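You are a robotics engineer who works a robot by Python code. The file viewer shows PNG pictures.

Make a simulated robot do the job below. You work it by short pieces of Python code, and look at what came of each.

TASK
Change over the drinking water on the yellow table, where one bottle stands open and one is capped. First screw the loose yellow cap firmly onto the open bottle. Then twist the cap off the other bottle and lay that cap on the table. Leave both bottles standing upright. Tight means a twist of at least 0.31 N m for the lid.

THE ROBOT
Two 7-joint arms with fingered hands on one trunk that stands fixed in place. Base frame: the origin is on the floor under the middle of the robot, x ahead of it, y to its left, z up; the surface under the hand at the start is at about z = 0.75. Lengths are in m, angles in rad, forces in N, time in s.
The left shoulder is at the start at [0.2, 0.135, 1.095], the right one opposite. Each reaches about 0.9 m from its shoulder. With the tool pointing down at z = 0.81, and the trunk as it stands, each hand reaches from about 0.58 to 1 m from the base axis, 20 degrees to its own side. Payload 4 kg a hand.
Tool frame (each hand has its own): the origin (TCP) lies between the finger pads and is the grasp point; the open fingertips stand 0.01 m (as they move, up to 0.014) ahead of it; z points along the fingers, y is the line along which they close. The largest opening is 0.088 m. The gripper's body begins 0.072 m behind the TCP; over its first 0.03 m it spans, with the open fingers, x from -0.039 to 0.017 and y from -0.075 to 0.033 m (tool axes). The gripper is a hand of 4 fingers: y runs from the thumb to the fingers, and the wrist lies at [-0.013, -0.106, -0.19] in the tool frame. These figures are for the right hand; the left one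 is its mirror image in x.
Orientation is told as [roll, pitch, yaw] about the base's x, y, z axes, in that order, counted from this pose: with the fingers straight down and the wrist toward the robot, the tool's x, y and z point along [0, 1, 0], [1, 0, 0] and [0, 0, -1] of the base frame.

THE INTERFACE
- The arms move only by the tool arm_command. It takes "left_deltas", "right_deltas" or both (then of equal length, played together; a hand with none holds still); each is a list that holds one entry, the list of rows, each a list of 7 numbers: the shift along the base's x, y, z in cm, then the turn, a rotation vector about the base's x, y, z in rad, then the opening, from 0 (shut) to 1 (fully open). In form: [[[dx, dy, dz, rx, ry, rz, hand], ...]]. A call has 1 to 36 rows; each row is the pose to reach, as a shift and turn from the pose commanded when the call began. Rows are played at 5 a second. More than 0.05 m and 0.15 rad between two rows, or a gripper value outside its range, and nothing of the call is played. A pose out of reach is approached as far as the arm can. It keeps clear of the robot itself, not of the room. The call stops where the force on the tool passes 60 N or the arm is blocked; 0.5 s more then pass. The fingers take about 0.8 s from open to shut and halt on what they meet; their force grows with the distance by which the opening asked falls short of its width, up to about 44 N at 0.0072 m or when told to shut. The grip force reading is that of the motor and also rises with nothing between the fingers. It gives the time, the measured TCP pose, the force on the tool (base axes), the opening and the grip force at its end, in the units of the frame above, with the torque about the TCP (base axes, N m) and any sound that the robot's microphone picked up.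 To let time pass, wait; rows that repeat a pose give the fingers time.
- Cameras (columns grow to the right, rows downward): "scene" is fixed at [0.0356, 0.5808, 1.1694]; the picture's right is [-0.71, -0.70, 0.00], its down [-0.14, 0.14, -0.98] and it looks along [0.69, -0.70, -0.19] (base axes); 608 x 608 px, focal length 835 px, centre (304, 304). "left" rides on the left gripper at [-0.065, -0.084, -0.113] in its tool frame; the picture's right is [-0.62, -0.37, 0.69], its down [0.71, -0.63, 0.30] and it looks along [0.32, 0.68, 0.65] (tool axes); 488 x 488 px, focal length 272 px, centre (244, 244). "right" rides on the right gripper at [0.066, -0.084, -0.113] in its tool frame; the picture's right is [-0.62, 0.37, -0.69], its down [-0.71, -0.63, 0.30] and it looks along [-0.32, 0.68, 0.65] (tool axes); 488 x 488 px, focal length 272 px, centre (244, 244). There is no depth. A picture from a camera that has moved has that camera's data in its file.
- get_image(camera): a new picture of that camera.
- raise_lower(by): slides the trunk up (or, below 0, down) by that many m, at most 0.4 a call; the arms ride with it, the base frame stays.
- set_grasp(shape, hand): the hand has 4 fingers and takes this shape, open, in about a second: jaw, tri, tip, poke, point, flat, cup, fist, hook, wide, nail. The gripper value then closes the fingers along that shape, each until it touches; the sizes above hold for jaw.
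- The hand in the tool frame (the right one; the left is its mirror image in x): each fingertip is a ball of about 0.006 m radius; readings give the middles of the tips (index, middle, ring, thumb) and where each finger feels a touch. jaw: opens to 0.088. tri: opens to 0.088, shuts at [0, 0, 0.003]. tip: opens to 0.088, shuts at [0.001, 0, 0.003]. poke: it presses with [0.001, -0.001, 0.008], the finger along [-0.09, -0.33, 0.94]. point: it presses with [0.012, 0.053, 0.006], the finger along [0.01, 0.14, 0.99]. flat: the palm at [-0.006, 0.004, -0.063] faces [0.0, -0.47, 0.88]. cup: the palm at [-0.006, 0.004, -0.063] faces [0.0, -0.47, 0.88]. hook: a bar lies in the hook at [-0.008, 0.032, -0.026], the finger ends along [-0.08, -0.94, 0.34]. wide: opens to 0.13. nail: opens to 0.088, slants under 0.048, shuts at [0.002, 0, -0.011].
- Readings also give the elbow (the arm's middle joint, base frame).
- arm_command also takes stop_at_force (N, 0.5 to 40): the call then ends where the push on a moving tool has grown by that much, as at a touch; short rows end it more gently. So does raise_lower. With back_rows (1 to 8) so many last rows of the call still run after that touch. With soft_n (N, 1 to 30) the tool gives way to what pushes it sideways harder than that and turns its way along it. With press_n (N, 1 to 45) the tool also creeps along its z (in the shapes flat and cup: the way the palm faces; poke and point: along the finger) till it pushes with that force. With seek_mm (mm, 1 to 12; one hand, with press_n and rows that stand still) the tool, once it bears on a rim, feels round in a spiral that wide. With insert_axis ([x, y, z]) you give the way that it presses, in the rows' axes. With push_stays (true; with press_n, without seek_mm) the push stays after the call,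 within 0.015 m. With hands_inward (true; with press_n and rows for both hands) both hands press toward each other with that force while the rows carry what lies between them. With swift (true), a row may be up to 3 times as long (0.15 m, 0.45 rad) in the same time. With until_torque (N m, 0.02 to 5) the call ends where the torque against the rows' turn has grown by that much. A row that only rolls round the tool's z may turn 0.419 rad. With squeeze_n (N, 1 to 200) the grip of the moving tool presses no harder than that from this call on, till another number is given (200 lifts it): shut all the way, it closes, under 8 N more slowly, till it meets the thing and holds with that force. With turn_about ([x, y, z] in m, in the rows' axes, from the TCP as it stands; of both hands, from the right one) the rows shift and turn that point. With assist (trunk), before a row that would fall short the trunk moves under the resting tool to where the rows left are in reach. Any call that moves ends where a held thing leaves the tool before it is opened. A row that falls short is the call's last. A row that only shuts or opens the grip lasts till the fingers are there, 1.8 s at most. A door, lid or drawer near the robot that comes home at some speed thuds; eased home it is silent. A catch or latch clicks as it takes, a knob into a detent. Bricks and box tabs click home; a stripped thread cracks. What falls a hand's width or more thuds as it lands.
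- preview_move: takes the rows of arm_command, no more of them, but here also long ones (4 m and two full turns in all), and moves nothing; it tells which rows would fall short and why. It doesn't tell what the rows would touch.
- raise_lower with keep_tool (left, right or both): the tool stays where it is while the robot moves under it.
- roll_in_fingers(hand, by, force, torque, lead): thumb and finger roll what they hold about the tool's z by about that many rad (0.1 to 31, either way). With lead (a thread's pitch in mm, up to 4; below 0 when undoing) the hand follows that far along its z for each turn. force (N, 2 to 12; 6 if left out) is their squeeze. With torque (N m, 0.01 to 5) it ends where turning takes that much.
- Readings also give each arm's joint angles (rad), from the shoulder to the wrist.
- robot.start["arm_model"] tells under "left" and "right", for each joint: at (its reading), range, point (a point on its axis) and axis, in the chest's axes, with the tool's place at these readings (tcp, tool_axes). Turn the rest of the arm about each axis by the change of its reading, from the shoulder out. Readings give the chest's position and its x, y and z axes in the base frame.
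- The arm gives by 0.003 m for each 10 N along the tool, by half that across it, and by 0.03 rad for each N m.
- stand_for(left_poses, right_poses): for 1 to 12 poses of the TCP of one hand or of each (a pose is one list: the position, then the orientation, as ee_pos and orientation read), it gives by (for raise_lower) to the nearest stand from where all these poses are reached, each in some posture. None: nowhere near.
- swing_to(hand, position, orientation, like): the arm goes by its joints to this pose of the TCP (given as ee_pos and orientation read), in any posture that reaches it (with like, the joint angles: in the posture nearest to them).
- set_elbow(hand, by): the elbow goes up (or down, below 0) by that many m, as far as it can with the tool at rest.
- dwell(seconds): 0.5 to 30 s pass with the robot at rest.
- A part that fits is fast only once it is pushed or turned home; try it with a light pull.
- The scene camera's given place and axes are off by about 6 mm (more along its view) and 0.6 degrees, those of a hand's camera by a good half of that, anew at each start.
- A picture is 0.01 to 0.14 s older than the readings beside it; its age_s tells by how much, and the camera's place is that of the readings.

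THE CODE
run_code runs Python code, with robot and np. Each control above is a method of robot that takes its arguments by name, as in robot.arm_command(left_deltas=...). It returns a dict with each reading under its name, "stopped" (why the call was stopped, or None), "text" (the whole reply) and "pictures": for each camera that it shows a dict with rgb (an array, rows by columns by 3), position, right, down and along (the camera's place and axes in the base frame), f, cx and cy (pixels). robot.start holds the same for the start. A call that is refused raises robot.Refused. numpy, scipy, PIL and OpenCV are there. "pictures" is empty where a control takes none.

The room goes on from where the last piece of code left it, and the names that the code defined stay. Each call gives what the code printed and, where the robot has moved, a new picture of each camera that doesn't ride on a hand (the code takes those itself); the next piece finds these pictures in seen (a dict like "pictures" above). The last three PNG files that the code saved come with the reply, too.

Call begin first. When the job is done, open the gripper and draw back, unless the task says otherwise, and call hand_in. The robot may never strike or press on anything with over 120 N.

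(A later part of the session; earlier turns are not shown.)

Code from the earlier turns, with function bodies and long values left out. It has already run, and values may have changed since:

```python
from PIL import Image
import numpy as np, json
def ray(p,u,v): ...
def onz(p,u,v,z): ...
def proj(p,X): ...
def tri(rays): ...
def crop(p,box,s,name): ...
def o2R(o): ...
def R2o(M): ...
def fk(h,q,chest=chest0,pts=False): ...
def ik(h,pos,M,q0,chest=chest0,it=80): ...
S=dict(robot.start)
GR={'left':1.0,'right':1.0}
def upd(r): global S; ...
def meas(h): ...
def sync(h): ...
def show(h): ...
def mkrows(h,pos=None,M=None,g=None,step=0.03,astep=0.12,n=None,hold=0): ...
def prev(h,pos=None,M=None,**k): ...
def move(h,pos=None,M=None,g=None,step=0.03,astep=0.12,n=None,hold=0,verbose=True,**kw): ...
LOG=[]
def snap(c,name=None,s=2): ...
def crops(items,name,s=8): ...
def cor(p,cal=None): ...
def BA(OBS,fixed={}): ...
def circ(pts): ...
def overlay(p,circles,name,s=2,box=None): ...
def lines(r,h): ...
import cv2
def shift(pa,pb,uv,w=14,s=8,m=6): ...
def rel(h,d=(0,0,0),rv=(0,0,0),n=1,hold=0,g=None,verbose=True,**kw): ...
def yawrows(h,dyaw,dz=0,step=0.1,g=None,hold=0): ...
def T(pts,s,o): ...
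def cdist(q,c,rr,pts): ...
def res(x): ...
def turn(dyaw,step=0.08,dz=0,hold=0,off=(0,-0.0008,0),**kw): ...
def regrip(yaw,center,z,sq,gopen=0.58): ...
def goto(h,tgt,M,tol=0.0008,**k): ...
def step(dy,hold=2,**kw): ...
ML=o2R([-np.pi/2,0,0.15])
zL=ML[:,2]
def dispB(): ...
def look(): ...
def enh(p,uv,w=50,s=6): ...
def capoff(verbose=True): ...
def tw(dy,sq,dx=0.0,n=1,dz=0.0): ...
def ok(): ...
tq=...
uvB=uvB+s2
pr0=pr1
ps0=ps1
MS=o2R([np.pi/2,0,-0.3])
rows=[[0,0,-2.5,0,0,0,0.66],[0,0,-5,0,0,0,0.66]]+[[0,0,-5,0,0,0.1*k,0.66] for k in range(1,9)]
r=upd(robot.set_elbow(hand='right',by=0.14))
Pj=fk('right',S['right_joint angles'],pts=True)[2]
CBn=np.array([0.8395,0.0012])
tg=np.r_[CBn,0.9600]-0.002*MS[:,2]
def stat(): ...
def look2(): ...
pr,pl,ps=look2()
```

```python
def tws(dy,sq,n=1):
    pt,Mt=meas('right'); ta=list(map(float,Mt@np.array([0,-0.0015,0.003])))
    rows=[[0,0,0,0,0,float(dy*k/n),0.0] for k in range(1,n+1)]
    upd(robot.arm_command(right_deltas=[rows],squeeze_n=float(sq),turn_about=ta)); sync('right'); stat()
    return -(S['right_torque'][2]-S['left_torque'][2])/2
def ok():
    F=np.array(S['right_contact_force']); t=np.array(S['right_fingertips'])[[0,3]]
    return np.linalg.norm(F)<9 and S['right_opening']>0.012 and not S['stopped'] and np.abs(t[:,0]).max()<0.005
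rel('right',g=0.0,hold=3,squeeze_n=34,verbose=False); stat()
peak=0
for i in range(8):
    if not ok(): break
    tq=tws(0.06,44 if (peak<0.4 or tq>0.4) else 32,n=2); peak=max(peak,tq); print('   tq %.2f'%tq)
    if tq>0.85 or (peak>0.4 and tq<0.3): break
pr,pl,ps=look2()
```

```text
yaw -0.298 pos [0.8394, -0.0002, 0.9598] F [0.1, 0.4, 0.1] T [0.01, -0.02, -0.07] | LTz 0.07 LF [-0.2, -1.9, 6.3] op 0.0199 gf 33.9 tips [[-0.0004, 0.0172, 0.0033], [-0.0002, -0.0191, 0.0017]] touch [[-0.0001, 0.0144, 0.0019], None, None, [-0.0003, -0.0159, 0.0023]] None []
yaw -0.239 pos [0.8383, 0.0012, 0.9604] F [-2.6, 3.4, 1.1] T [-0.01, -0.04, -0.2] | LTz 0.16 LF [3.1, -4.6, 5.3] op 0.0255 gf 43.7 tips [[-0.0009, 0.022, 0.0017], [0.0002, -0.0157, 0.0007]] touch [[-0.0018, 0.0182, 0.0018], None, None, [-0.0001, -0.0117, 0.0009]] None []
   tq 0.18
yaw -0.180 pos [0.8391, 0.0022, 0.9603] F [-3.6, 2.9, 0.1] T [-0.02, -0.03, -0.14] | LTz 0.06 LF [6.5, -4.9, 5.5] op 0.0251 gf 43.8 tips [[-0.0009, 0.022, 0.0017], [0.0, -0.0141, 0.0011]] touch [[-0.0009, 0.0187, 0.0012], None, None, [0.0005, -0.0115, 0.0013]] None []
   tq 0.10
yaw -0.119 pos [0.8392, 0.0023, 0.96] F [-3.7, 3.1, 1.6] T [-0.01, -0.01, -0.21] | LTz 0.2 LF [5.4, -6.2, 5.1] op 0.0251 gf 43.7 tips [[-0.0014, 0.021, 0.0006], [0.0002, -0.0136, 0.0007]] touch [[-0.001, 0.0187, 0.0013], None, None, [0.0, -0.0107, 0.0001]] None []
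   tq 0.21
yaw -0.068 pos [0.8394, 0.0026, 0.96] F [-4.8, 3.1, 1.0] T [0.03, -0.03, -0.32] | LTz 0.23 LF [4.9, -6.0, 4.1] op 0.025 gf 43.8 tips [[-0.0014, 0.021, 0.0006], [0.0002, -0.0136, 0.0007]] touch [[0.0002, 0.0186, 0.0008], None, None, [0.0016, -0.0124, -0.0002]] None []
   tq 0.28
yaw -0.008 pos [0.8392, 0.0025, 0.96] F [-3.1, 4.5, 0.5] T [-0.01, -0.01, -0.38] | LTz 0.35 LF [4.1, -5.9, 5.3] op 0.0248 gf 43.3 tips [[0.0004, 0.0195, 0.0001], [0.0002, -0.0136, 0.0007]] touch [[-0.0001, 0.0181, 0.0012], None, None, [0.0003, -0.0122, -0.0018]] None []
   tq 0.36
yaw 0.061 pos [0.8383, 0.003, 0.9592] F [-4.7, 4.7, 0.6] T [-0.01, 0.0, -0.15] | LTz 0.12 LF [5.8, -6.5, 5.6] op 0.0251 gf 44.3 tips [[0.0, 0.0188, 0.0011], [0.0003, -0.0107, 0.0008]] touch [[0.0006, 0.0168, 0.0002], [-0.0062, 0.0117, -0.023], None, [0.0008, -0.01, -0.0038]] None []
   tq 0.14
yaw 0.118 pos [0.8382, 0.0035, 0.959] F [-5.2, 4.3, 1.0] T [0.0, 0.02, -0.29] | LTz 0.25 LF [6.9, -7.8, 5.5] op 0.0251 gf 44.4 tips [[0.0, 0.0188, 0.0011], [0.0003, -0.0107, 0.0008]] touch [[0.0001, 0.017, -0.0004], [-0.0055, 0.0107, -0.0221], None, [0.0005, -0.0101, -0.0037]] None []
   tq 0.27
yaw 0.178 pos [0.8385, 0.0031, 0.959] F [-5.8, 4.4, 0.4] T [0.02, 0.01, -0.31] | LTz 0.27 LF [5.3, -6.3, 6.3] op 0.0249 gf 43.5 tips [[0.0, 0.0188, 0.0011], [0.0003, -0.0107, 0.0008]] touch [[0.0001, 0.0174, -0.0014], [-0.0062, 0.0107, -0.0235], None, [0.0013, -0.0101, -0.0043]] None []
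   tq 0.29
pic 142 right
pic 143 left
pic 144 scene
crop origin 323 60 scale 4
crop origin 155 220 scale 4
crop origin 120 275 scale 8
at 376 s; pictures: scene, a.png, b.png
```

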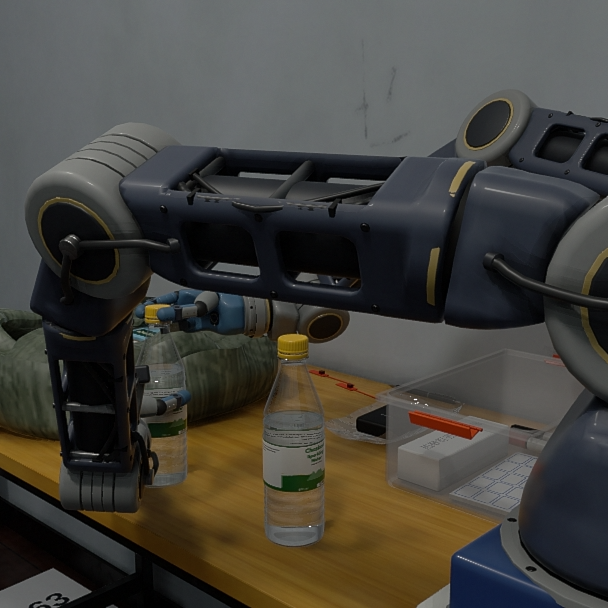

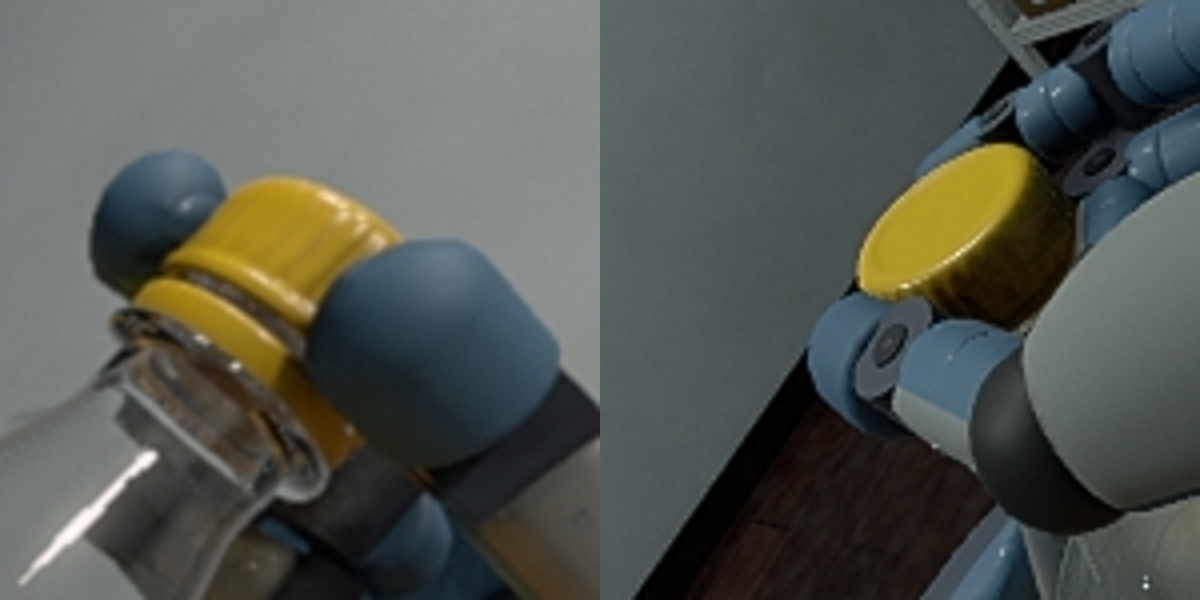

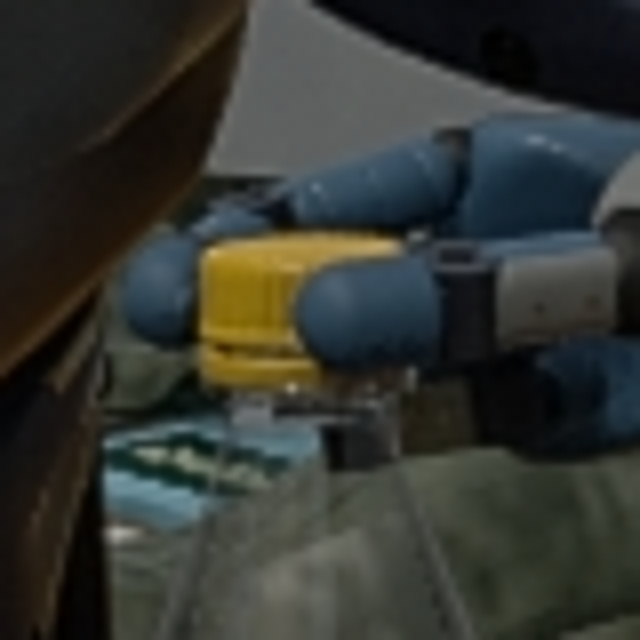

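```python
tws(-0.1,30,n=2)
rel('right',g=0.0,hold=3,squeeze_n=12,verbose=False); stat()
rel('right',g=0.0,hold=3,squeeze_n=3,verbose=False); stat()
rel('right',g=0.66,hold=3,verbose=False); stat()
rel('right',(0,0,0.05),n=6)
pl=snap('left','b.png'); ps=snap('scene'); print(shift(ps0,ps,(158,316),w=14))
def capuv(p):
    a=p['rgb'].astype(int); m=((a[...,0]-a[...,2])>90)&(a[...,0]>110); m[200:]=0; m[:,:320]=0
    ys,xs=np.nonzero(m); return xs.mean(),ys.mean()
def enh(p,w=50,s=6):
    u,v=capuv(p); a=p['rgb'].astype(np.float32)
    M=cv2.getRotationMatrix2D((u,v),42,s); M[:,2]+=np.array([w*s-u,w*s*0.7-v])
    b=cv2.warpAffine(a,M,(2*w*s,int(1.5*w*s)),flags=cv2.INTER_CUBIC)
    g=b[...,0]; hp=g-cv2.GaussianBlur(g,(0,0),14)
    return np.clip(b+2.5*hp[...,None],0,255).astype(np.uint8)
ims=[enh(LOG[81]),enh(LOG[130]),enh(LOG[134]),enh(pl)]
Image.fromarray(np.vstack([np.hstack(ims[:2]),np.hstack(ims[2:])])).save('a.png')
```

```text
yaw 0.086 pos [0.8391, 0.0028, 0.9593] F [-3.0, 3.4, 1.8] T [-0.01, 0.1, -0.13] | LTz 0.15 LF [1.4, -7.7, 6.3] op 0.0219 gf 30.8 tips [[0.0021, 0.0155, 0.0016], [0.0006, -0.0131, 0.0011]] touch [[0.0014, 0.0147, 0.0004], [-0.0062, 0.0109, -0.0229], None, [0.0004, -0.0119, -0.0053]] None []
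yaw 0.087 pos [0.8399, 0.0008, 0.9607] F [-0.1, 4.2, 1.4] T [-0.05, 0.02, -0.09] | LTz 0.06 LF [-2.1, -6.3, 7.5] op 0.0209 gf 11.6 tips [[0.0004, 0.0135, 0.0032], [-0.0009, -0.0169, 0.0019]] touch [[-0.0005, 0.0117, 0.0026], None, None, [-0.0009, -0.016, -0.0025]] None []
yaw 0.089 pos [0.84, 0.0004, 0.9602] F [1.4, 2.5, 0.3] T [0.01, 0.02, -0.05] | LTz 0.02 LF [-2.6, -5.0, 6.5] op 0.0226 gf 2.5 tips [[0.0, 0.0152, 0.0039], [0.0006, -0.0206, 0.002]] touch [[-0.0002, 0.0126, 0.0001], None, None, [0.0011, -0.0161, -0.002]] None []
yaw 0.088 pos [0.8402, -0.0006, 0.9587] F [0.8, 0.3, -0.2] T [-0.02, 0.01, 0.02] | LTz -0.01 LF [-2.4, 0.9, 6.3] op 0.0596 gf 0.1 tips [[-0.0003, 0.0359, 0.0029], [0.0001, -0.0365, 0.0032]] touch [[-0.0002, 0.0126, 0.0001], None, None, [0.0011, -0.0161, -0.002]] None []
right t 383.1 pos [0.8408, 0.0016, 1.0095] ori [1.574, 0.002, 0.088] F [0.8, -0.1, -0.1] T [0.0, 0.03, 0.01] open 0.0596 gf 0.1 q [0.503, 1.18, 0.646, 1.44, -1.607, -0.904, 2.091] stop None
pic 145 left
pic 146 scene
(array([-2.875, -0.375]), 0.9745275378227234)
at 383 s; pictures: scene, b.png, a.png
```

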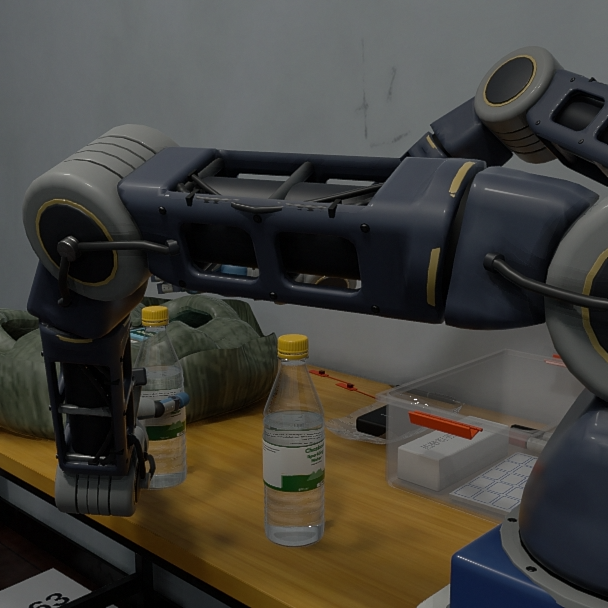

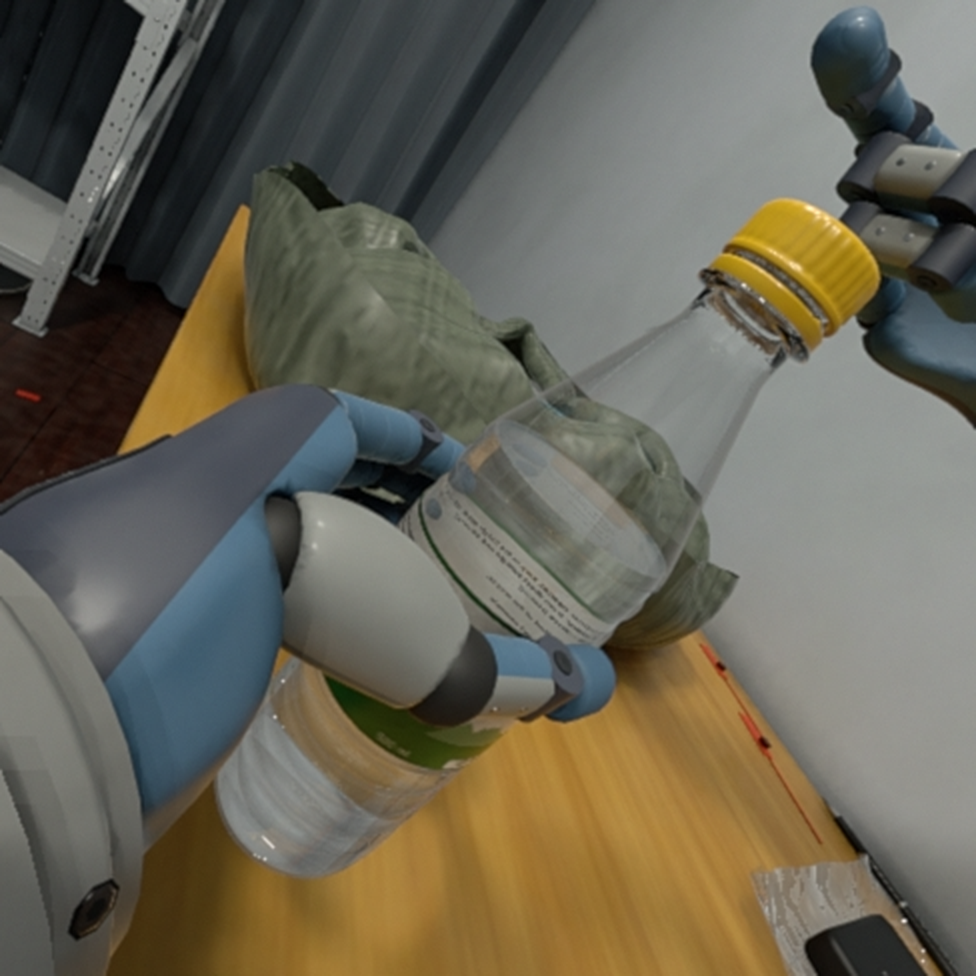

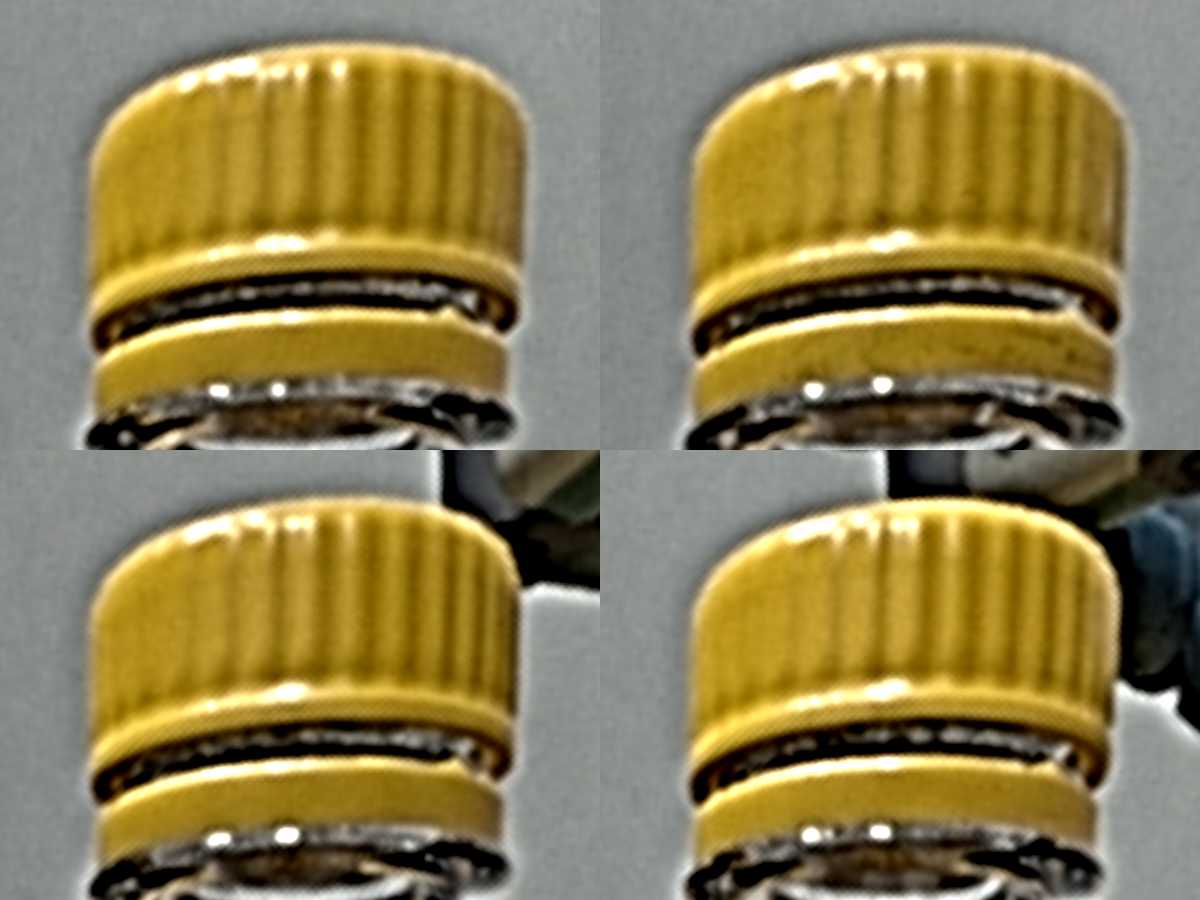

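```python
sync('right'); move('right',[0.83,-0.04,1.09],o2R([np.pi/2,0,-0.2]),step=0.02,astep=0.08)
q0=np.array(S['right_joint angles'])
q1,e=ik('right',np.array([0.83,-0.04,1.09]),o2R([0,0,-0.6]),[-0.497,0.681,-0.384,1.37,-0.361,0.716,1.072]); print(q1,e)
for t in np.linspace(0,1,6):
    p,M,Pj,_=fk('right',q0+(q1-q0)*t,pts=True); print(round(t,1),p,R2o(M),'elbow',Pj[3],'wrist',Pj[5])
```

```text
right t 384.5 pos [0.8294, -0.0428, 1.0895] ori [1.568, 0.003, -0.202] F [-0.2, 0.4, -0.3] T [-0.01, -0.02, 0.04] open 0.0596 gf 0.0 q [0.681, 0.946, 0.773, 1.761, -1.164, -0.764, 1.775] stop None
[-0.4842  0.6553 -0.3692  1.3168 -0.3482  0.7806  1.0342] 0.00012158089779798636
0.0 [ 0.8286 -0.0415  1.0942] [ 1.5673  0.0026 -0.2022] elbow [ 0.4566 -0.3081  1.2828] wrist [ 0.6868 -0.2063  1.0825]
0.2 [ 0.8642 -0.0371  1.0118] [ 1.1393  0.0581 -0.3235] elbow [ 0.4795 -0.2468  1.2964] wrist [ 0.7113 -0.1733  1.0858]
0.4 [ 0.8802 -0.0518  0.9735] [ 0.7469  0.0442 -0.4246] elbow [ 0.4866 -0.1849  1.3108] wrist [ 0.7322 -0.1366  1.1088]
0.6 [ 0.8812 -0.0658  0.9819] [ 0.4205  0.006  -0.5014] elbow [ 0.4788 -0.126   1.3261] wrist [ 0.7465 -0.0935  1.1507]
0.8 [ 0.8655 -0.0637  1.0261] [ 0.172  -0.0181 -0.56  ] elbow [ 0.4578 -0.0738  1.342 ] wrist [ 0.7492 -0.0438  1.2091]
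1.0 [ 0.8299 -0.04    1.09  ] [ 0.0002 -0.0002 -0.5999] elbow [ 0.426  -0.0311  1.3582] wrist [0.7354 0.0093 1.2798]
at 385 s; pictures: scene
```

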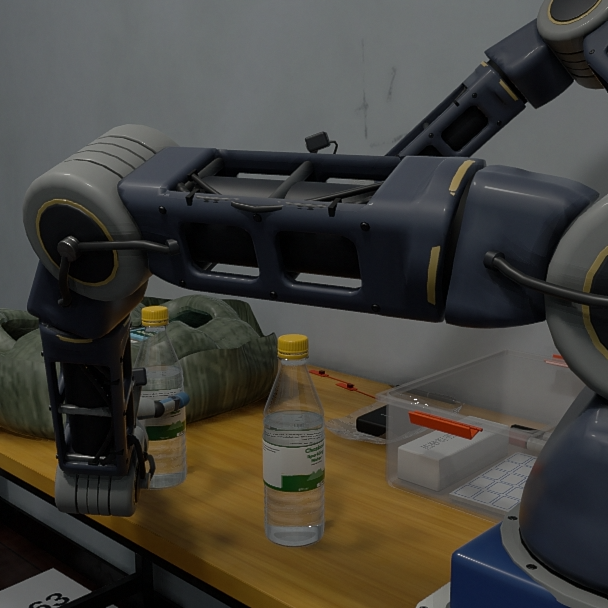

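```python
sync('right'); prev('right',[0.83,-0.04,1.09],o2R([0,0,-0.6]),astep=0.1)
for o in ([1.2,0,-0.3],[0.8,0,-0.42],[0.4,0,-0.52],[0,0,-0.6]):
    sync('right'); move('right',[0.83,-0.04,1.09],o,astep=0.1); print('   elbow',S['right_elbow'])
    if S['right_elbow'][1]<-0.39 or abs(S['right_joint angles'][4])>2.6: break
```

```text
every row is in reach
right fingertips at the last pose, as now bent (base frame): [[0.859, -0.059, 1.088], [0.823, -0.043, 1.13], [0.813, -0.053, 1.136], [0.8, -0.019, 1.087]]
right t 385.7 pos [0.8295, -0.0382, 1.0909] ori [1.2, 0.004, -0.301] F [-0.2, -0.2, -0.4] T [-0.02, 0.0, 0.06] open 0.0596 gf 0.0 q [0.595, 0.723, 0.691, 1.812, -1.016, -0.476, 1.653] stop None
   elbow [0.4254, -0.2614, 1.3421]
right t 387.1 pos [0.8306, -0.0398, 1.089] ori [0.798, -0.008, -0.415] F [0.0, 0.5, -0.2] T [0.0, 0.02, -0.01] open 0.0596 gf 0.0 q [0.372, 0.543, 0.517, 1.773, -0.885, -0.086, 1.559] stop None
   elbow [0.4046, -0.1972, 1.3822]
right t 388.4 pos [0.829, -0.0418, 1.0901] ori [0.401, 0.005, -0.523] F [0.3, -0.8, -0.9] T [0.03, 0.01, 0.0] open 0.0596 gf 0.1 q [0.175, 0.531, 0.454, 1.6, -0.89, 0.447, 1.497] stop None
   elbow [0.4085, -0.1581, 1.3829]
right t 389.9 pos [0.8325, -0.0379, 1.0927] ori [0.002, -0.002, -0.599] F [0.5, 0.2, 0.1] T [0.02, 0.0, 0.01] open 0.0596 gf 0.1 q [-0.014, 0.66, 0.428, 1.299, -0.944, 0.993, 1.354] stop None
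   elbow [0.4463, -0.1157, 1.3523]
at 390 s; pictures: scene
```

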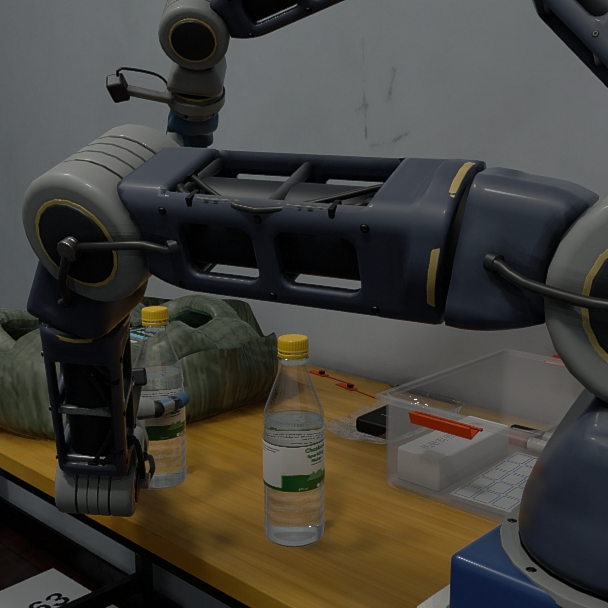

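```python
upd(robot.set_grasp(shape='tri',hand='right')); GR['right']=1.0
rel('left',g=0.0,hold=3,squeeze_n=10,verbose=False)
rel('left',g=0.0,hold=3,squeeze_n=2,verbose=False)
rel('left',g=0.74,hold=3,verbose=False)
rel('left',g=0.92,hold=3,verbose=False)
MR=o2R([0,0,-0.6]); sync('right')
move('right',np.r_[0.838,0.001,0.995],MR,astep=0.08,step=0.015,hold=3,g=0.62)
pr1=snap('right'); ps1=snap('scene')
s1,c1=shift(ps0,ps1,(158,316),w=14); s2,c2=shift(pr0,pr1,uvB-[5,0],w=28,m=14); print(s1,c1,s2,c2)
uvB=uvB+s2; pr0=pr1; ps0=ps1
XB=onz(cor(pr0),*uvB,0.9668); print(XB)
CB=XB[:2].copy(); gB=np.r_[CB,0.862]
goto('left',gB+0.0005*zL,ML,step=0.004,stop_at_force=2.5,tol=0.0012)
rel('left',g=0.83,hold=2,verbose=False)
r=rel('left',g=0.0,squeeze_n=4,hold=6); print(S['left_fingertips'],S['left_touch'])
r=rel('left',g=0.0,squeeze_n=14,hold=4,verbose=False)
r=rel('left',(0,0,-0.002),n=2,hold=2,verbose=False)
r=rel('left',g=0.0,squeeze_n=36,hold=6,verbose=False)
r=rel('left',(0,0,-0.004),n=4,hold=4)
def dispB():
    pr2=snap('right'); ps2=snap('scene')
    s1,c1=shift(ps0,ps2,(157,316),w=14); s2,c2=shift(pr0,pr2,uvB-[5,0],w=24,m=10)
    d=onz(cor(pr2),*(uvB+s2),0.9665)-onz(cor(pr0),*uvB,0.9665)
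    print('scene shift',s1,c1,'right shift',s2,c2,'disp',d); return d
d=dispB(); pl=snap('left','a.png')
```

```text
right t 398.7 pos [0.835, 0.0, 0.9932] ori [0.002, 0.0, -0.597] F [0.2, 0.1, -0.4] T [0.01, 0.02, 0.0] open 0.0547 gf 0.0 q [-0.134, 0.794, 0.328, 1.356, -1.049, 0.874, 1.574] stop None
pic 147 right
pic 148 scene
[-3.625  0.75 ] 0.9925456047058105 [-0.875 -3.375] 0.9826797842979431
[0.8355 0.0063 0.9668]
left t 400.8 pos [0.8362, 0.0064, 0.862] ori [-1.57, -0.001, 0.151] F [0.7, 0.0, -0.9] T [-0.01, -0.01, 0.01] open 0.0807 gf 0.0 q [0.361, 1.386, 0.401, 1.463, 1.997, 1.087, -1.475] stop None
left t 404.0 pos [0.8364, 0.0062, 0.8621] ori [-1.57, -0.003, 0.151] F [1.6, -1.3, 0.3] T [0.02, -0.06, -0.03] open 0.0578 gf 3.6 q [0.361, 1.386, 0.401, 1.461, 1.998, 1.087, -1.477] stop None
[[-0.0046, 0.036, 0.0025], [0.0085, 0.0351, 0.0032], [0.023, 0.0354, 0.0002], [-0.0004, -0.0361, 0.0021]] [[-0.0047, 0.0308, 0.0027], [0.0092, 0.0316, 0.0029], [0.0224, 0.0306, 0.0018], [0.0, -0.0316, -0.0001]]
left t 409.3 pos [0.8355, 0.0056, 0.8612] ori [-1.572, -0.011, 0.15] F [-1.1, -0.6, 9.9] T [0.1, -0.14, 0.01] open 0.0446 gf 35.7 q [0.36, 1.395, 0.401, 1.45, 1.995, 1.093, -1.482] stop None
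pic 149 right
pic 150 scene
scene shift [-0.875  0.   ] 0.9968596696853638 right shift [-1.25 -1.  ] 0.9867425560951233 disp [0.0008 0.0007 0.    ]
pic 151 left
at 409 s; pictures: scene, a.png
```

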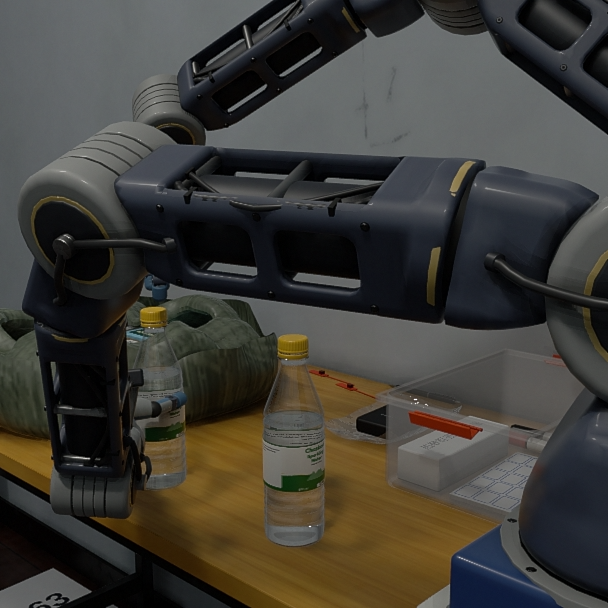

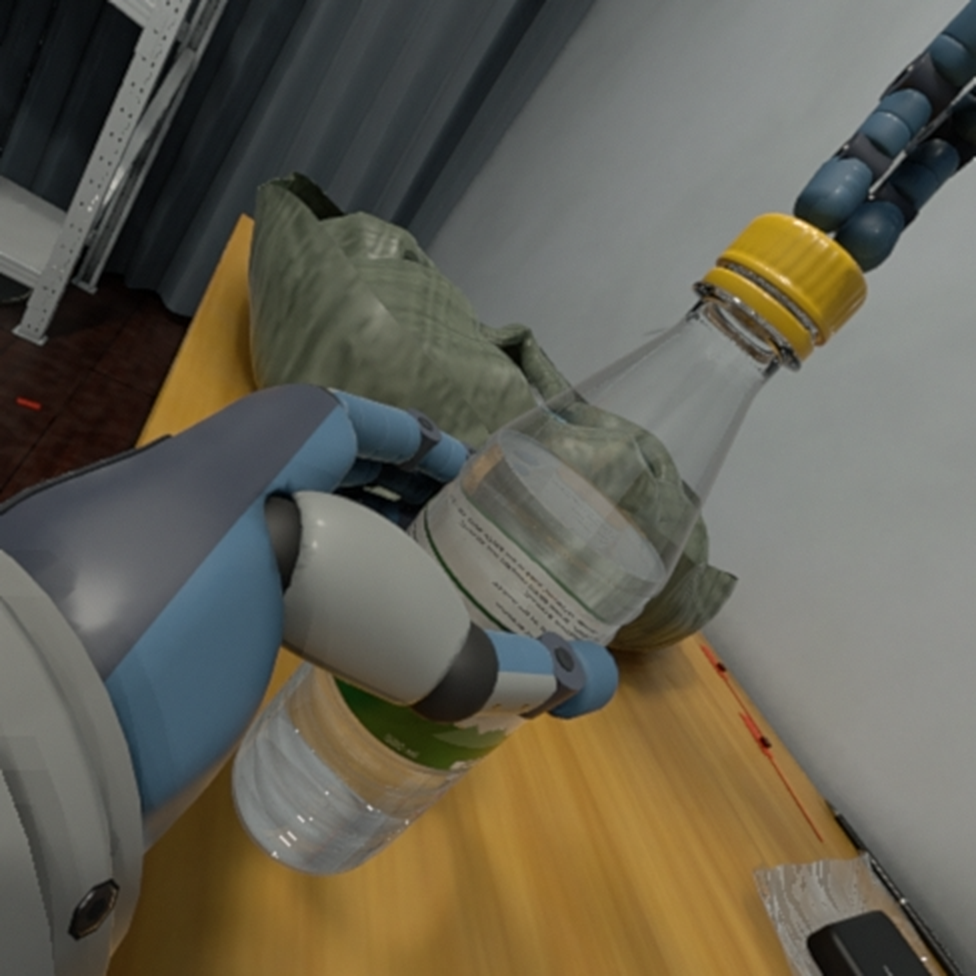

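```python
rel('left',(0,0,-0.003),n=3,hold=3)
d=dispB()
goto('right',np.r_[CB+d[:2]+[0.0003,0.0005],0.9610],MR,step=0.005,tol=0.001,stop_at_force=3)
o,pr=capoff()
want=np.array([0.0,0.0])
for i in range(2):
    if np.abs(o-want).max()>0.55:
        pt,Mt=meas('right'); rel('right',Mt@np.r_[(o-want)*0.0009,0],n=1,hold=3); o,pr=capoff()
crops([(LOG[118],(225,292),45),(pr,(225,292),45)],'a.png',s=7)
pl=snap('left'); ps=snap('scene')
crops([(LOG[120],(157,315),25),(ps,(152,315),25)],'b.png',s=10)
```

```text
left t 410.6 pos [0.8368, 0.0063, 0.8595] ori [-1.574, -0.014, 0.15] F [-1.4, -0.8, 13.8] T [0.1, -0.13, 0.0] open 0.0443 gf 36.4 q [0.358, 1.4, 0.401, 1.445, 1.997, 1.094, -1.482] stop None
pic 152 right
pic 153 scene
scene shift [-0.75  -0.125] 0.9952565431594849 right shift [-0.875 -1.625] 0.9866644144058228 disp [0.0013 0.0003 0.    ]
right t 413.5 pos [0.8376, 0.0068, 0.9605] ori [0.0, 0.0, -0.606] F [0.1, 0.2, -0.9] T [-0.01, 0.0, 0.04] open 0.0547 gf 0.1 q [-0.155, 0.853, 0.316, 1.347, -1.093, 0.857, 1.639] stop None
pic 154 right
cap offset from ref, mm [-1.4631  1.283 ] 0.9722034335136414
right t 414.4 pos [0.8376, 0.0053, 0.9618] ori [0.0, 0.0, -0.606] F [0.7, 0.3, 0.1] T [0.0, 0.06, -0.01] open 0.0547 gf 0.0 q [-0.152, 0.853, 0.314, 1.349, -1.093, 0.853, 1.639] stop None
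pic 155 right
cap offset from ref, mm [-0.903   0.9108] 0.9863014817237854
right t 415.3 pos [0.837, 0.0039, 0.9617] ori [0.0, 0.0, -0.606] F [-1.4, -0.1, 0.1] T [-0.01, -0.03, 0.0] open 0.0547 gf 0.1 q [-0.15, 0.852, 0.314, 1.353, -1.093, 0.852, 1.637] stop None
pic 156 right
cap offset from ref, mm [ 0.1319 -0.0128] 0.9889470934867859
crop origin 180 247 scale 7
crop origin 180 247 scale 7
pic 157 left
pic 158 scene
crop origin 132 290 scale 10
crop origin 127 290 scale 10
at 415 s; pictures: scene, a.png, b.png
```

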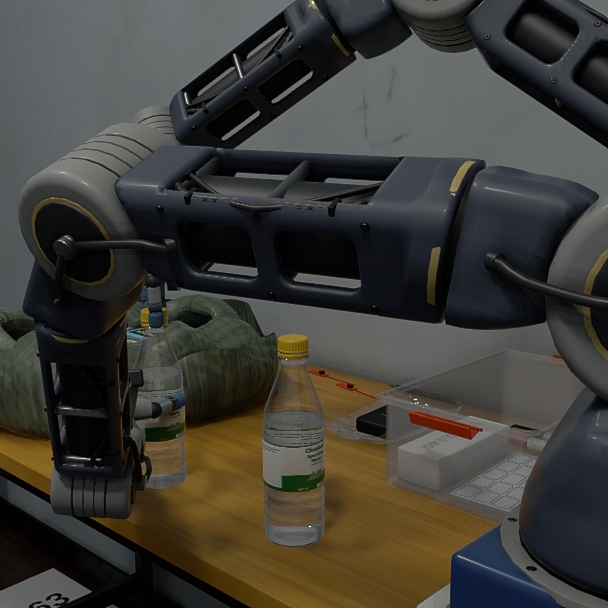

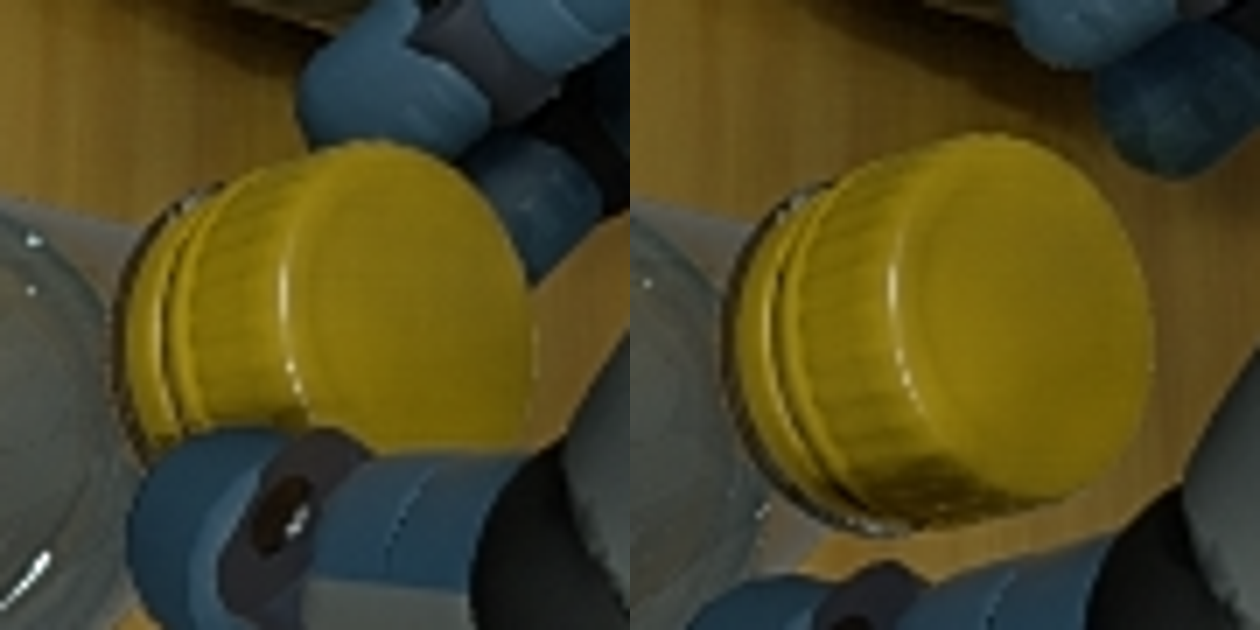

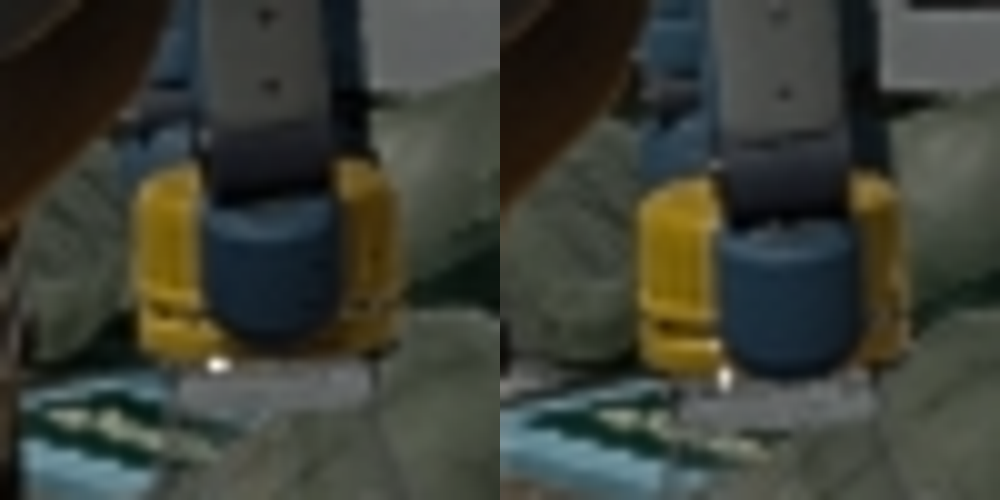

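```python
def stat():
    print('yaw %.3f pos'%S['right_orientation'][2],S['right_ee_pos'],'F',S['right_contact_force'],'Tz',S['right_torque'][2],'| LTz',S['left_torque'][2],'LF',S['left_contact_force'],'op',S['right_opening'],'gf',S['right_grasp_force'],'tips',np.array(S['right_fingertips'])[[0,1,3]].round(4).tolist(),S['stopped'],[l for l in S['text'].split('\n') if 'sound' in l.lower() or 'heard' in l.lower()])
def tw(dy,sq,dx=0.0,dz=0.0,n=2,hold=2):
    pt,Mt=meas('right'); d=Mt[:,0]*dx*[1,1,0]+[0,0,dz]
    rows=[list(map(float,np.r_[d*100*k/n,0,0,dy*k/n,0.0])) for k in range(1,n+1)]; rows+=[rows[-1]]*hold
    upd(robot.arm_command(right_deltas=[rows],squeeze_n=float(sq))); sync('right'); stat()
    return -(S['right_torque'][2]-S['left_torque'][2])/2
def ok():
    F=np.array(S['right_contact_force']); return np.linalg.norm(F[:2])<6 and S['right_opening']>0.013 and not S['stopped'] and -0.003<S['right_fingertips'][3][0]<0.0095
rel('right',(0,0,-0.0006),hold=1,verbose=False)
rel('right',g=0.0,hold=6,squeeze_n=14,verbose=False); stat()
rel('right',g=0.0,hold=3,squeeze_n=24,verbose=False); stat()
tq=0
for i in range(16):
    if not ok(): break
    sq=float(np.clip((tq+0.14)/0.0125,24,44))
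    need=min((tq+0.08)/0.0150,43)
    if S['right_grasp_force']<need: tq=tw(0.008,sq)
    else: tq=tw(0.05,sq)
    print('   tq %.2f'%tq)
    if tq>0.5: break
pr,pl,ps=look()
```

```text
yaw -0.604 pos [0.8365, 0.0033, 0.96] F [-1.0, -0.3, 0.4] Tz 0.01 | LTz 0.02 LF [-1.1, -0.1, 14.4] op 0.0233 gf 14.2 tips [[0.007, 0.017, 0.003], [-0.0079, 0.0154, 0.0033], [-0.0002, -0.0205, 0.0021]] None []
yaw -0.606 pos [0.8363, 0.0029, 0.9602] F [-1.5, -1.1, 1.1] Tz -0.01 | LTz 0.03 LF [-1.4, -0.8, 14.0] op 0.019 gf 24.0 tips [[0.0078, 0.016, 0.004], [-0.0067, 0.014, 0.0031], [-0.0002, -0.0205, 0.0021]] None []
yaw -0.555 pos [0.8369, 0.0035, 0.9604] F [-1.4, -1.5, 0.9] Tz -0.03 | LTz 0.03 LF [0.2, 0.6, 13.6] op 0.0189 gf 23.6 tips [[0.0073, 0.0159, 0.0036], [-0.0067, 0.014, 0.0031], [0.0011, -0.0211, 0.0026]] None []
   tq 0.03
yaw -0.505 pos [0.8375, 0.0017, 0.9608] F [-0.5, -1.2, -0.6] Tz -0.09 | LTz 0.08 LF [-2.1, 0.8, 15.3] op 0.0183 gf 24.0 tips [[0.0073, 0.0159, 0.0036], [-0.0067, 0.014, 0.0031], [0.0029, -0.0203, 0.002]] None []
   tq 0.08
yaw -0.460 pos [0.8379, 0.0032, 0.9599] F [0.1, -2.2, -0.8] Tz -0.15 | LTz 0.13 LF [-0.7, 0.4, 14.4] op 0.0182 gf 23.7 tips [[0.0073, 0.0159, 0.0036], [-0.0076, 0.0128, 0.0023], [0.0029, -0.0203, 0.002]] None []
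   tq 0.14
yaw -0.410 pos [0.839, 0.0032, 0.9607] F [-0.5, -0.2, -2.5] Tz -0.16 | LTz 0.17 LF [-0.4, 1.0, 13.9] op 0.0181 gf 24.0 tips [[0.0088, 0.0165, 0.0041], [-0.0086, 0.0127, 0.0041], [0.0029, -0.0203, 0.002]] None []
   tq 0.17
yaw -0.358 pos [0.8394, 0.0037, 0.9605] F [0.8, -0.2, -0.8] Tz -0.19 | LTz 0.19 LF [-0.8, 0.5, 14.0] op 0.018 gf 24.8 tips [[0.0085, 0.0153, 0.004], [-0.0086, 0.0137, 0.0031], [0.0029, -0.0203, 0.002]] None []
   tq 0.19
yaw -0.310 pos [0.838, 0.0031, 0.9606] F [-0.1, -1.0, -0.9] Tz -0.36 | LTz 0.32 LF [-0.1, 0.0, 14.7] op 0.0174 gf 26.3 tips [[0.0111, 0.0148, 0.0031], [-0.0065, 0.0145, 0.0025], [0.0031, -0.0206, 0.0019]] None []
   tq 0.34
yaw -0.307 pos [0.8379, 0.0033, 0.9607] F [2.0, -1.9, -1.1] Tz -0.31 | LTz 0.39 LF [-0.5, 0.2, 14.0] op 0.0152 gf 37.6 tips [[0.0094, 0.0154, 0.0032], [-0.0041, 0.0138, 0.0041], [0.0022, -0.0205, 0.0027]] None []
   tq 0.35
yaw -0.261 pos [0.8376, 0.0035, 0.9608] F [1.5, -1.1, 0.3] Tz -0.36 | LTz 0.37 LF [-1.6, -0.2, 13.7] op 0.0152 gf 39.6 tips [[0.0094, 0.0154, 0.0032], [-0.0041, 0.0138, 0.0041], [0.0035, -0.0197, 0.0024]] None []
   tq 0.36
yaw -0.207 pos [0.8377, 0.0034, 0.9609] F [2.1, -0.5, -1.5] Tz -0.48 | LTz 0.48 LF [-1.6, 0.3, 14.0] op 0.0153 gf 40.3 tips [[0.0094, 0.0154, 0.0032], [-0.0041, 0.0138, 0.0041], [0.0035, -0.0197, 0.0024]] None []
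   tq 0.48
yaw -0.159 pos [0.8382, 0.0043, 0.9618] F [1.8, -0.4, -0.2] Tz -0.41 | LTz 0.44 LF [-1.2, -0.9, 14.0] op 0.0149 gf 43.6 tips [[0.0094, 0.0154, 0.0032], [-0.0088, 0.0127, 0.0034], [0.0035, -0.0197, 0.0024]] None []
   tq 0.42
yaw -0.111 pos [0.8383, 0.0041, 0.9617] F [1.9, 0.5, -0.2] Tz -0.43 | LTz 0.43 LF [-1.1, -0.8, 14.0] op 0.015 gf 44.0 tips [[0.0082, 0.0161, 0.003], [-0.0088, 0.0127, 0.0034], [0.0041, -0.0204, 0.0023]] None []
   tq 0.43
yaw -0.055 pos [0.8401, 0.0044, 0.9607] F [1.2, 0.7, 0.3] Tz -0.49 | LTz 0.43 LF [-1.0, -0.7, 13.3] op 0.0154 gf 44.2 tips [[0.0082, 0.0161, 0.003], [-0.0092, 0.0119, 0.0042], [0.0063, -0.0192, 0.0021]] None []
   tq 0.46
yaw -0.009 pos [0.8401, 0.0043, 0.9607] F [1.8, -0.3, -0.1] Tz -0.47 | LTz 0.49 LF [-2.6, -0.5, 14.6] op 0.0154 gf 44.3 tips [[0.0082, 0.0161, 0.003], [-0.0092, 0.0119, 0.0042], [0.0075, -0.0185, 0.0018]] None []
   tq 0.48
yaw 0.040 pos [0.8404, 0.004, 0.9606] F [1.1, -0.5, 0.7] Tz -0.47 | LTz 0.47 LF [-1.7, 0.2, 13.8] op 0.0154 gf 43.8 tips [[0.0082, 0.0161, 0.003], [-0.0095, 0.0107, 0.0027], [0.0075, -0.0183, 0.0017]] None []
   tq 0.47
yaw 0.091 pos [0.8389, 0.003, 0.9607] F [2.3, -0.7, -0.8] Tz -0.5 | LTz 0.53 LF [-2.9, -0.2, 12.5] op 0.0151 gf 44.6 tips [[0.0082, 0.0161, 0.003], [-0.0095, 0.0107, 0.0027], [0.0098, -0.0195, 0.0017]] None []
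   tq 0.52
pic 159 right
pic 160 left
pic 161 scene
crop origin 338 75 scale 6
crop origin 133 282 scale 7
crop origin 170 245 scale 7
at 434 s; pictures: scene, a.png, b.png
```

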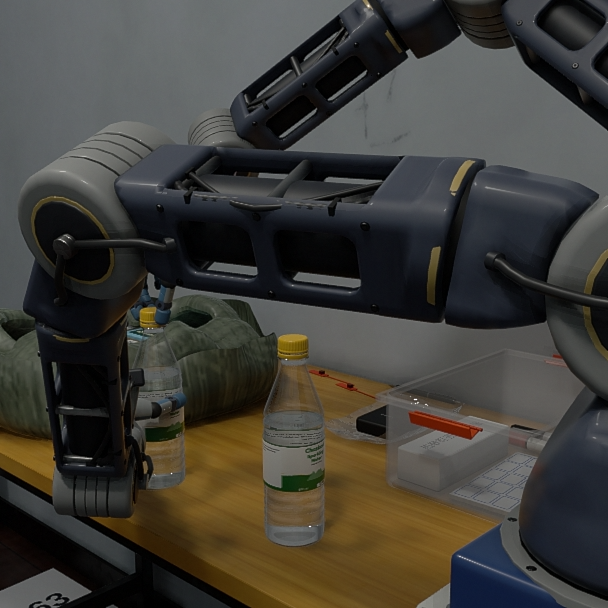

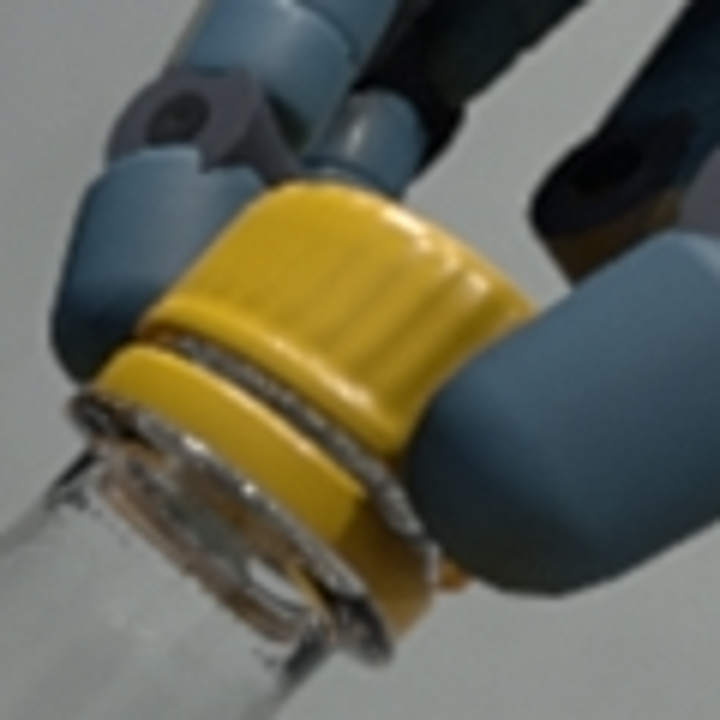

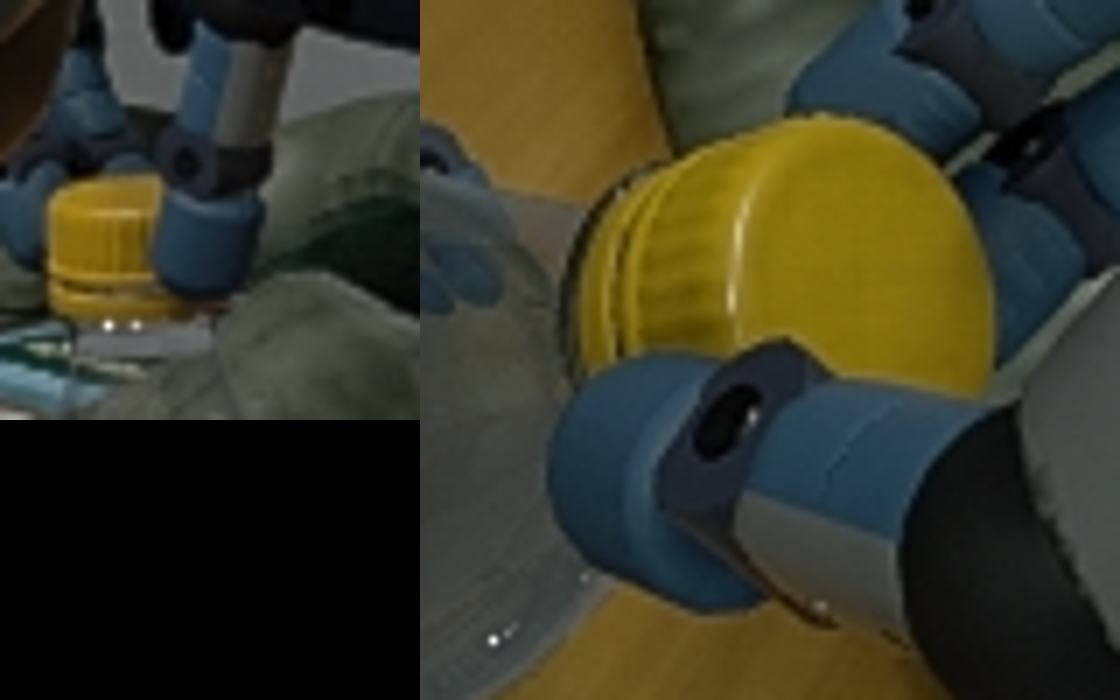

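```python
def ok():
    F=np.array(S['right_contact_force']); return np.linalg.norm(F[:2])<6 and S['right_opening']>0.012 and not S['stopped'] and -0.003<S['right_fingertips'][3][0]<0.014
for sq in [40,36,33]:
    if not ok(): break
    tq=tw(0.01,sq,hold=3); print('   tq %.2f'%tq)
pr,pl,ps=look()
```

```text
yaw 0.099 pos [0.8387, 0.003, 0.9607] F [2.5, -1.1, -0.2] Tz -0.49 | LTz 0.5 LF [-3.2, 0.8, 13.3] op 0.0152 gf 40.3 tips [[0.0081, 0.0172, 0.0032], [-0.0095, 0.0107, 0.0027], [0.0109, -0.0182, 0.0024]] None []
   tq 0.49
yaw 0.113 pos [0.8386, 0.0028, 0.9609] F [0.7, -2.7, -0.3] Tz -0.28 | LTz 0.35 LF [-1.2, 1.4, 13.3] op 0.016 gf 35.7 tips [[0.006, 0.0176, 0.0043], [-0.0067, 0.0116, 0.0033], [0.0049, -0.0177, 0.0021]] None []
   tq 0.32
yaw 0.125 pos [0.8406, 0.0044, 0.9612] F [9.1, -0.2, -2.4] Tz -0.03 | LTz 0.04 LF [-13.4, 1.3, 6.2] op 0.0012 gf 33.5 tips [[0.0066, -0.002, 0.0006], [-0.0061, 0.003, 0.0016], [-0.0104, 0.012, -0.009]] stopped in row 2 (right hand): the held thing left the tool; the commanded pose is now the measured one []
   tq 0.04
pic 162 right
pic 163 left
pic 164 scene
crop origin 338 75 scale 6
crop origin 133 282 scale 7
crop origin 170 245 scale 7
at 437 s; pictures: scene, a.png, b.png
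```

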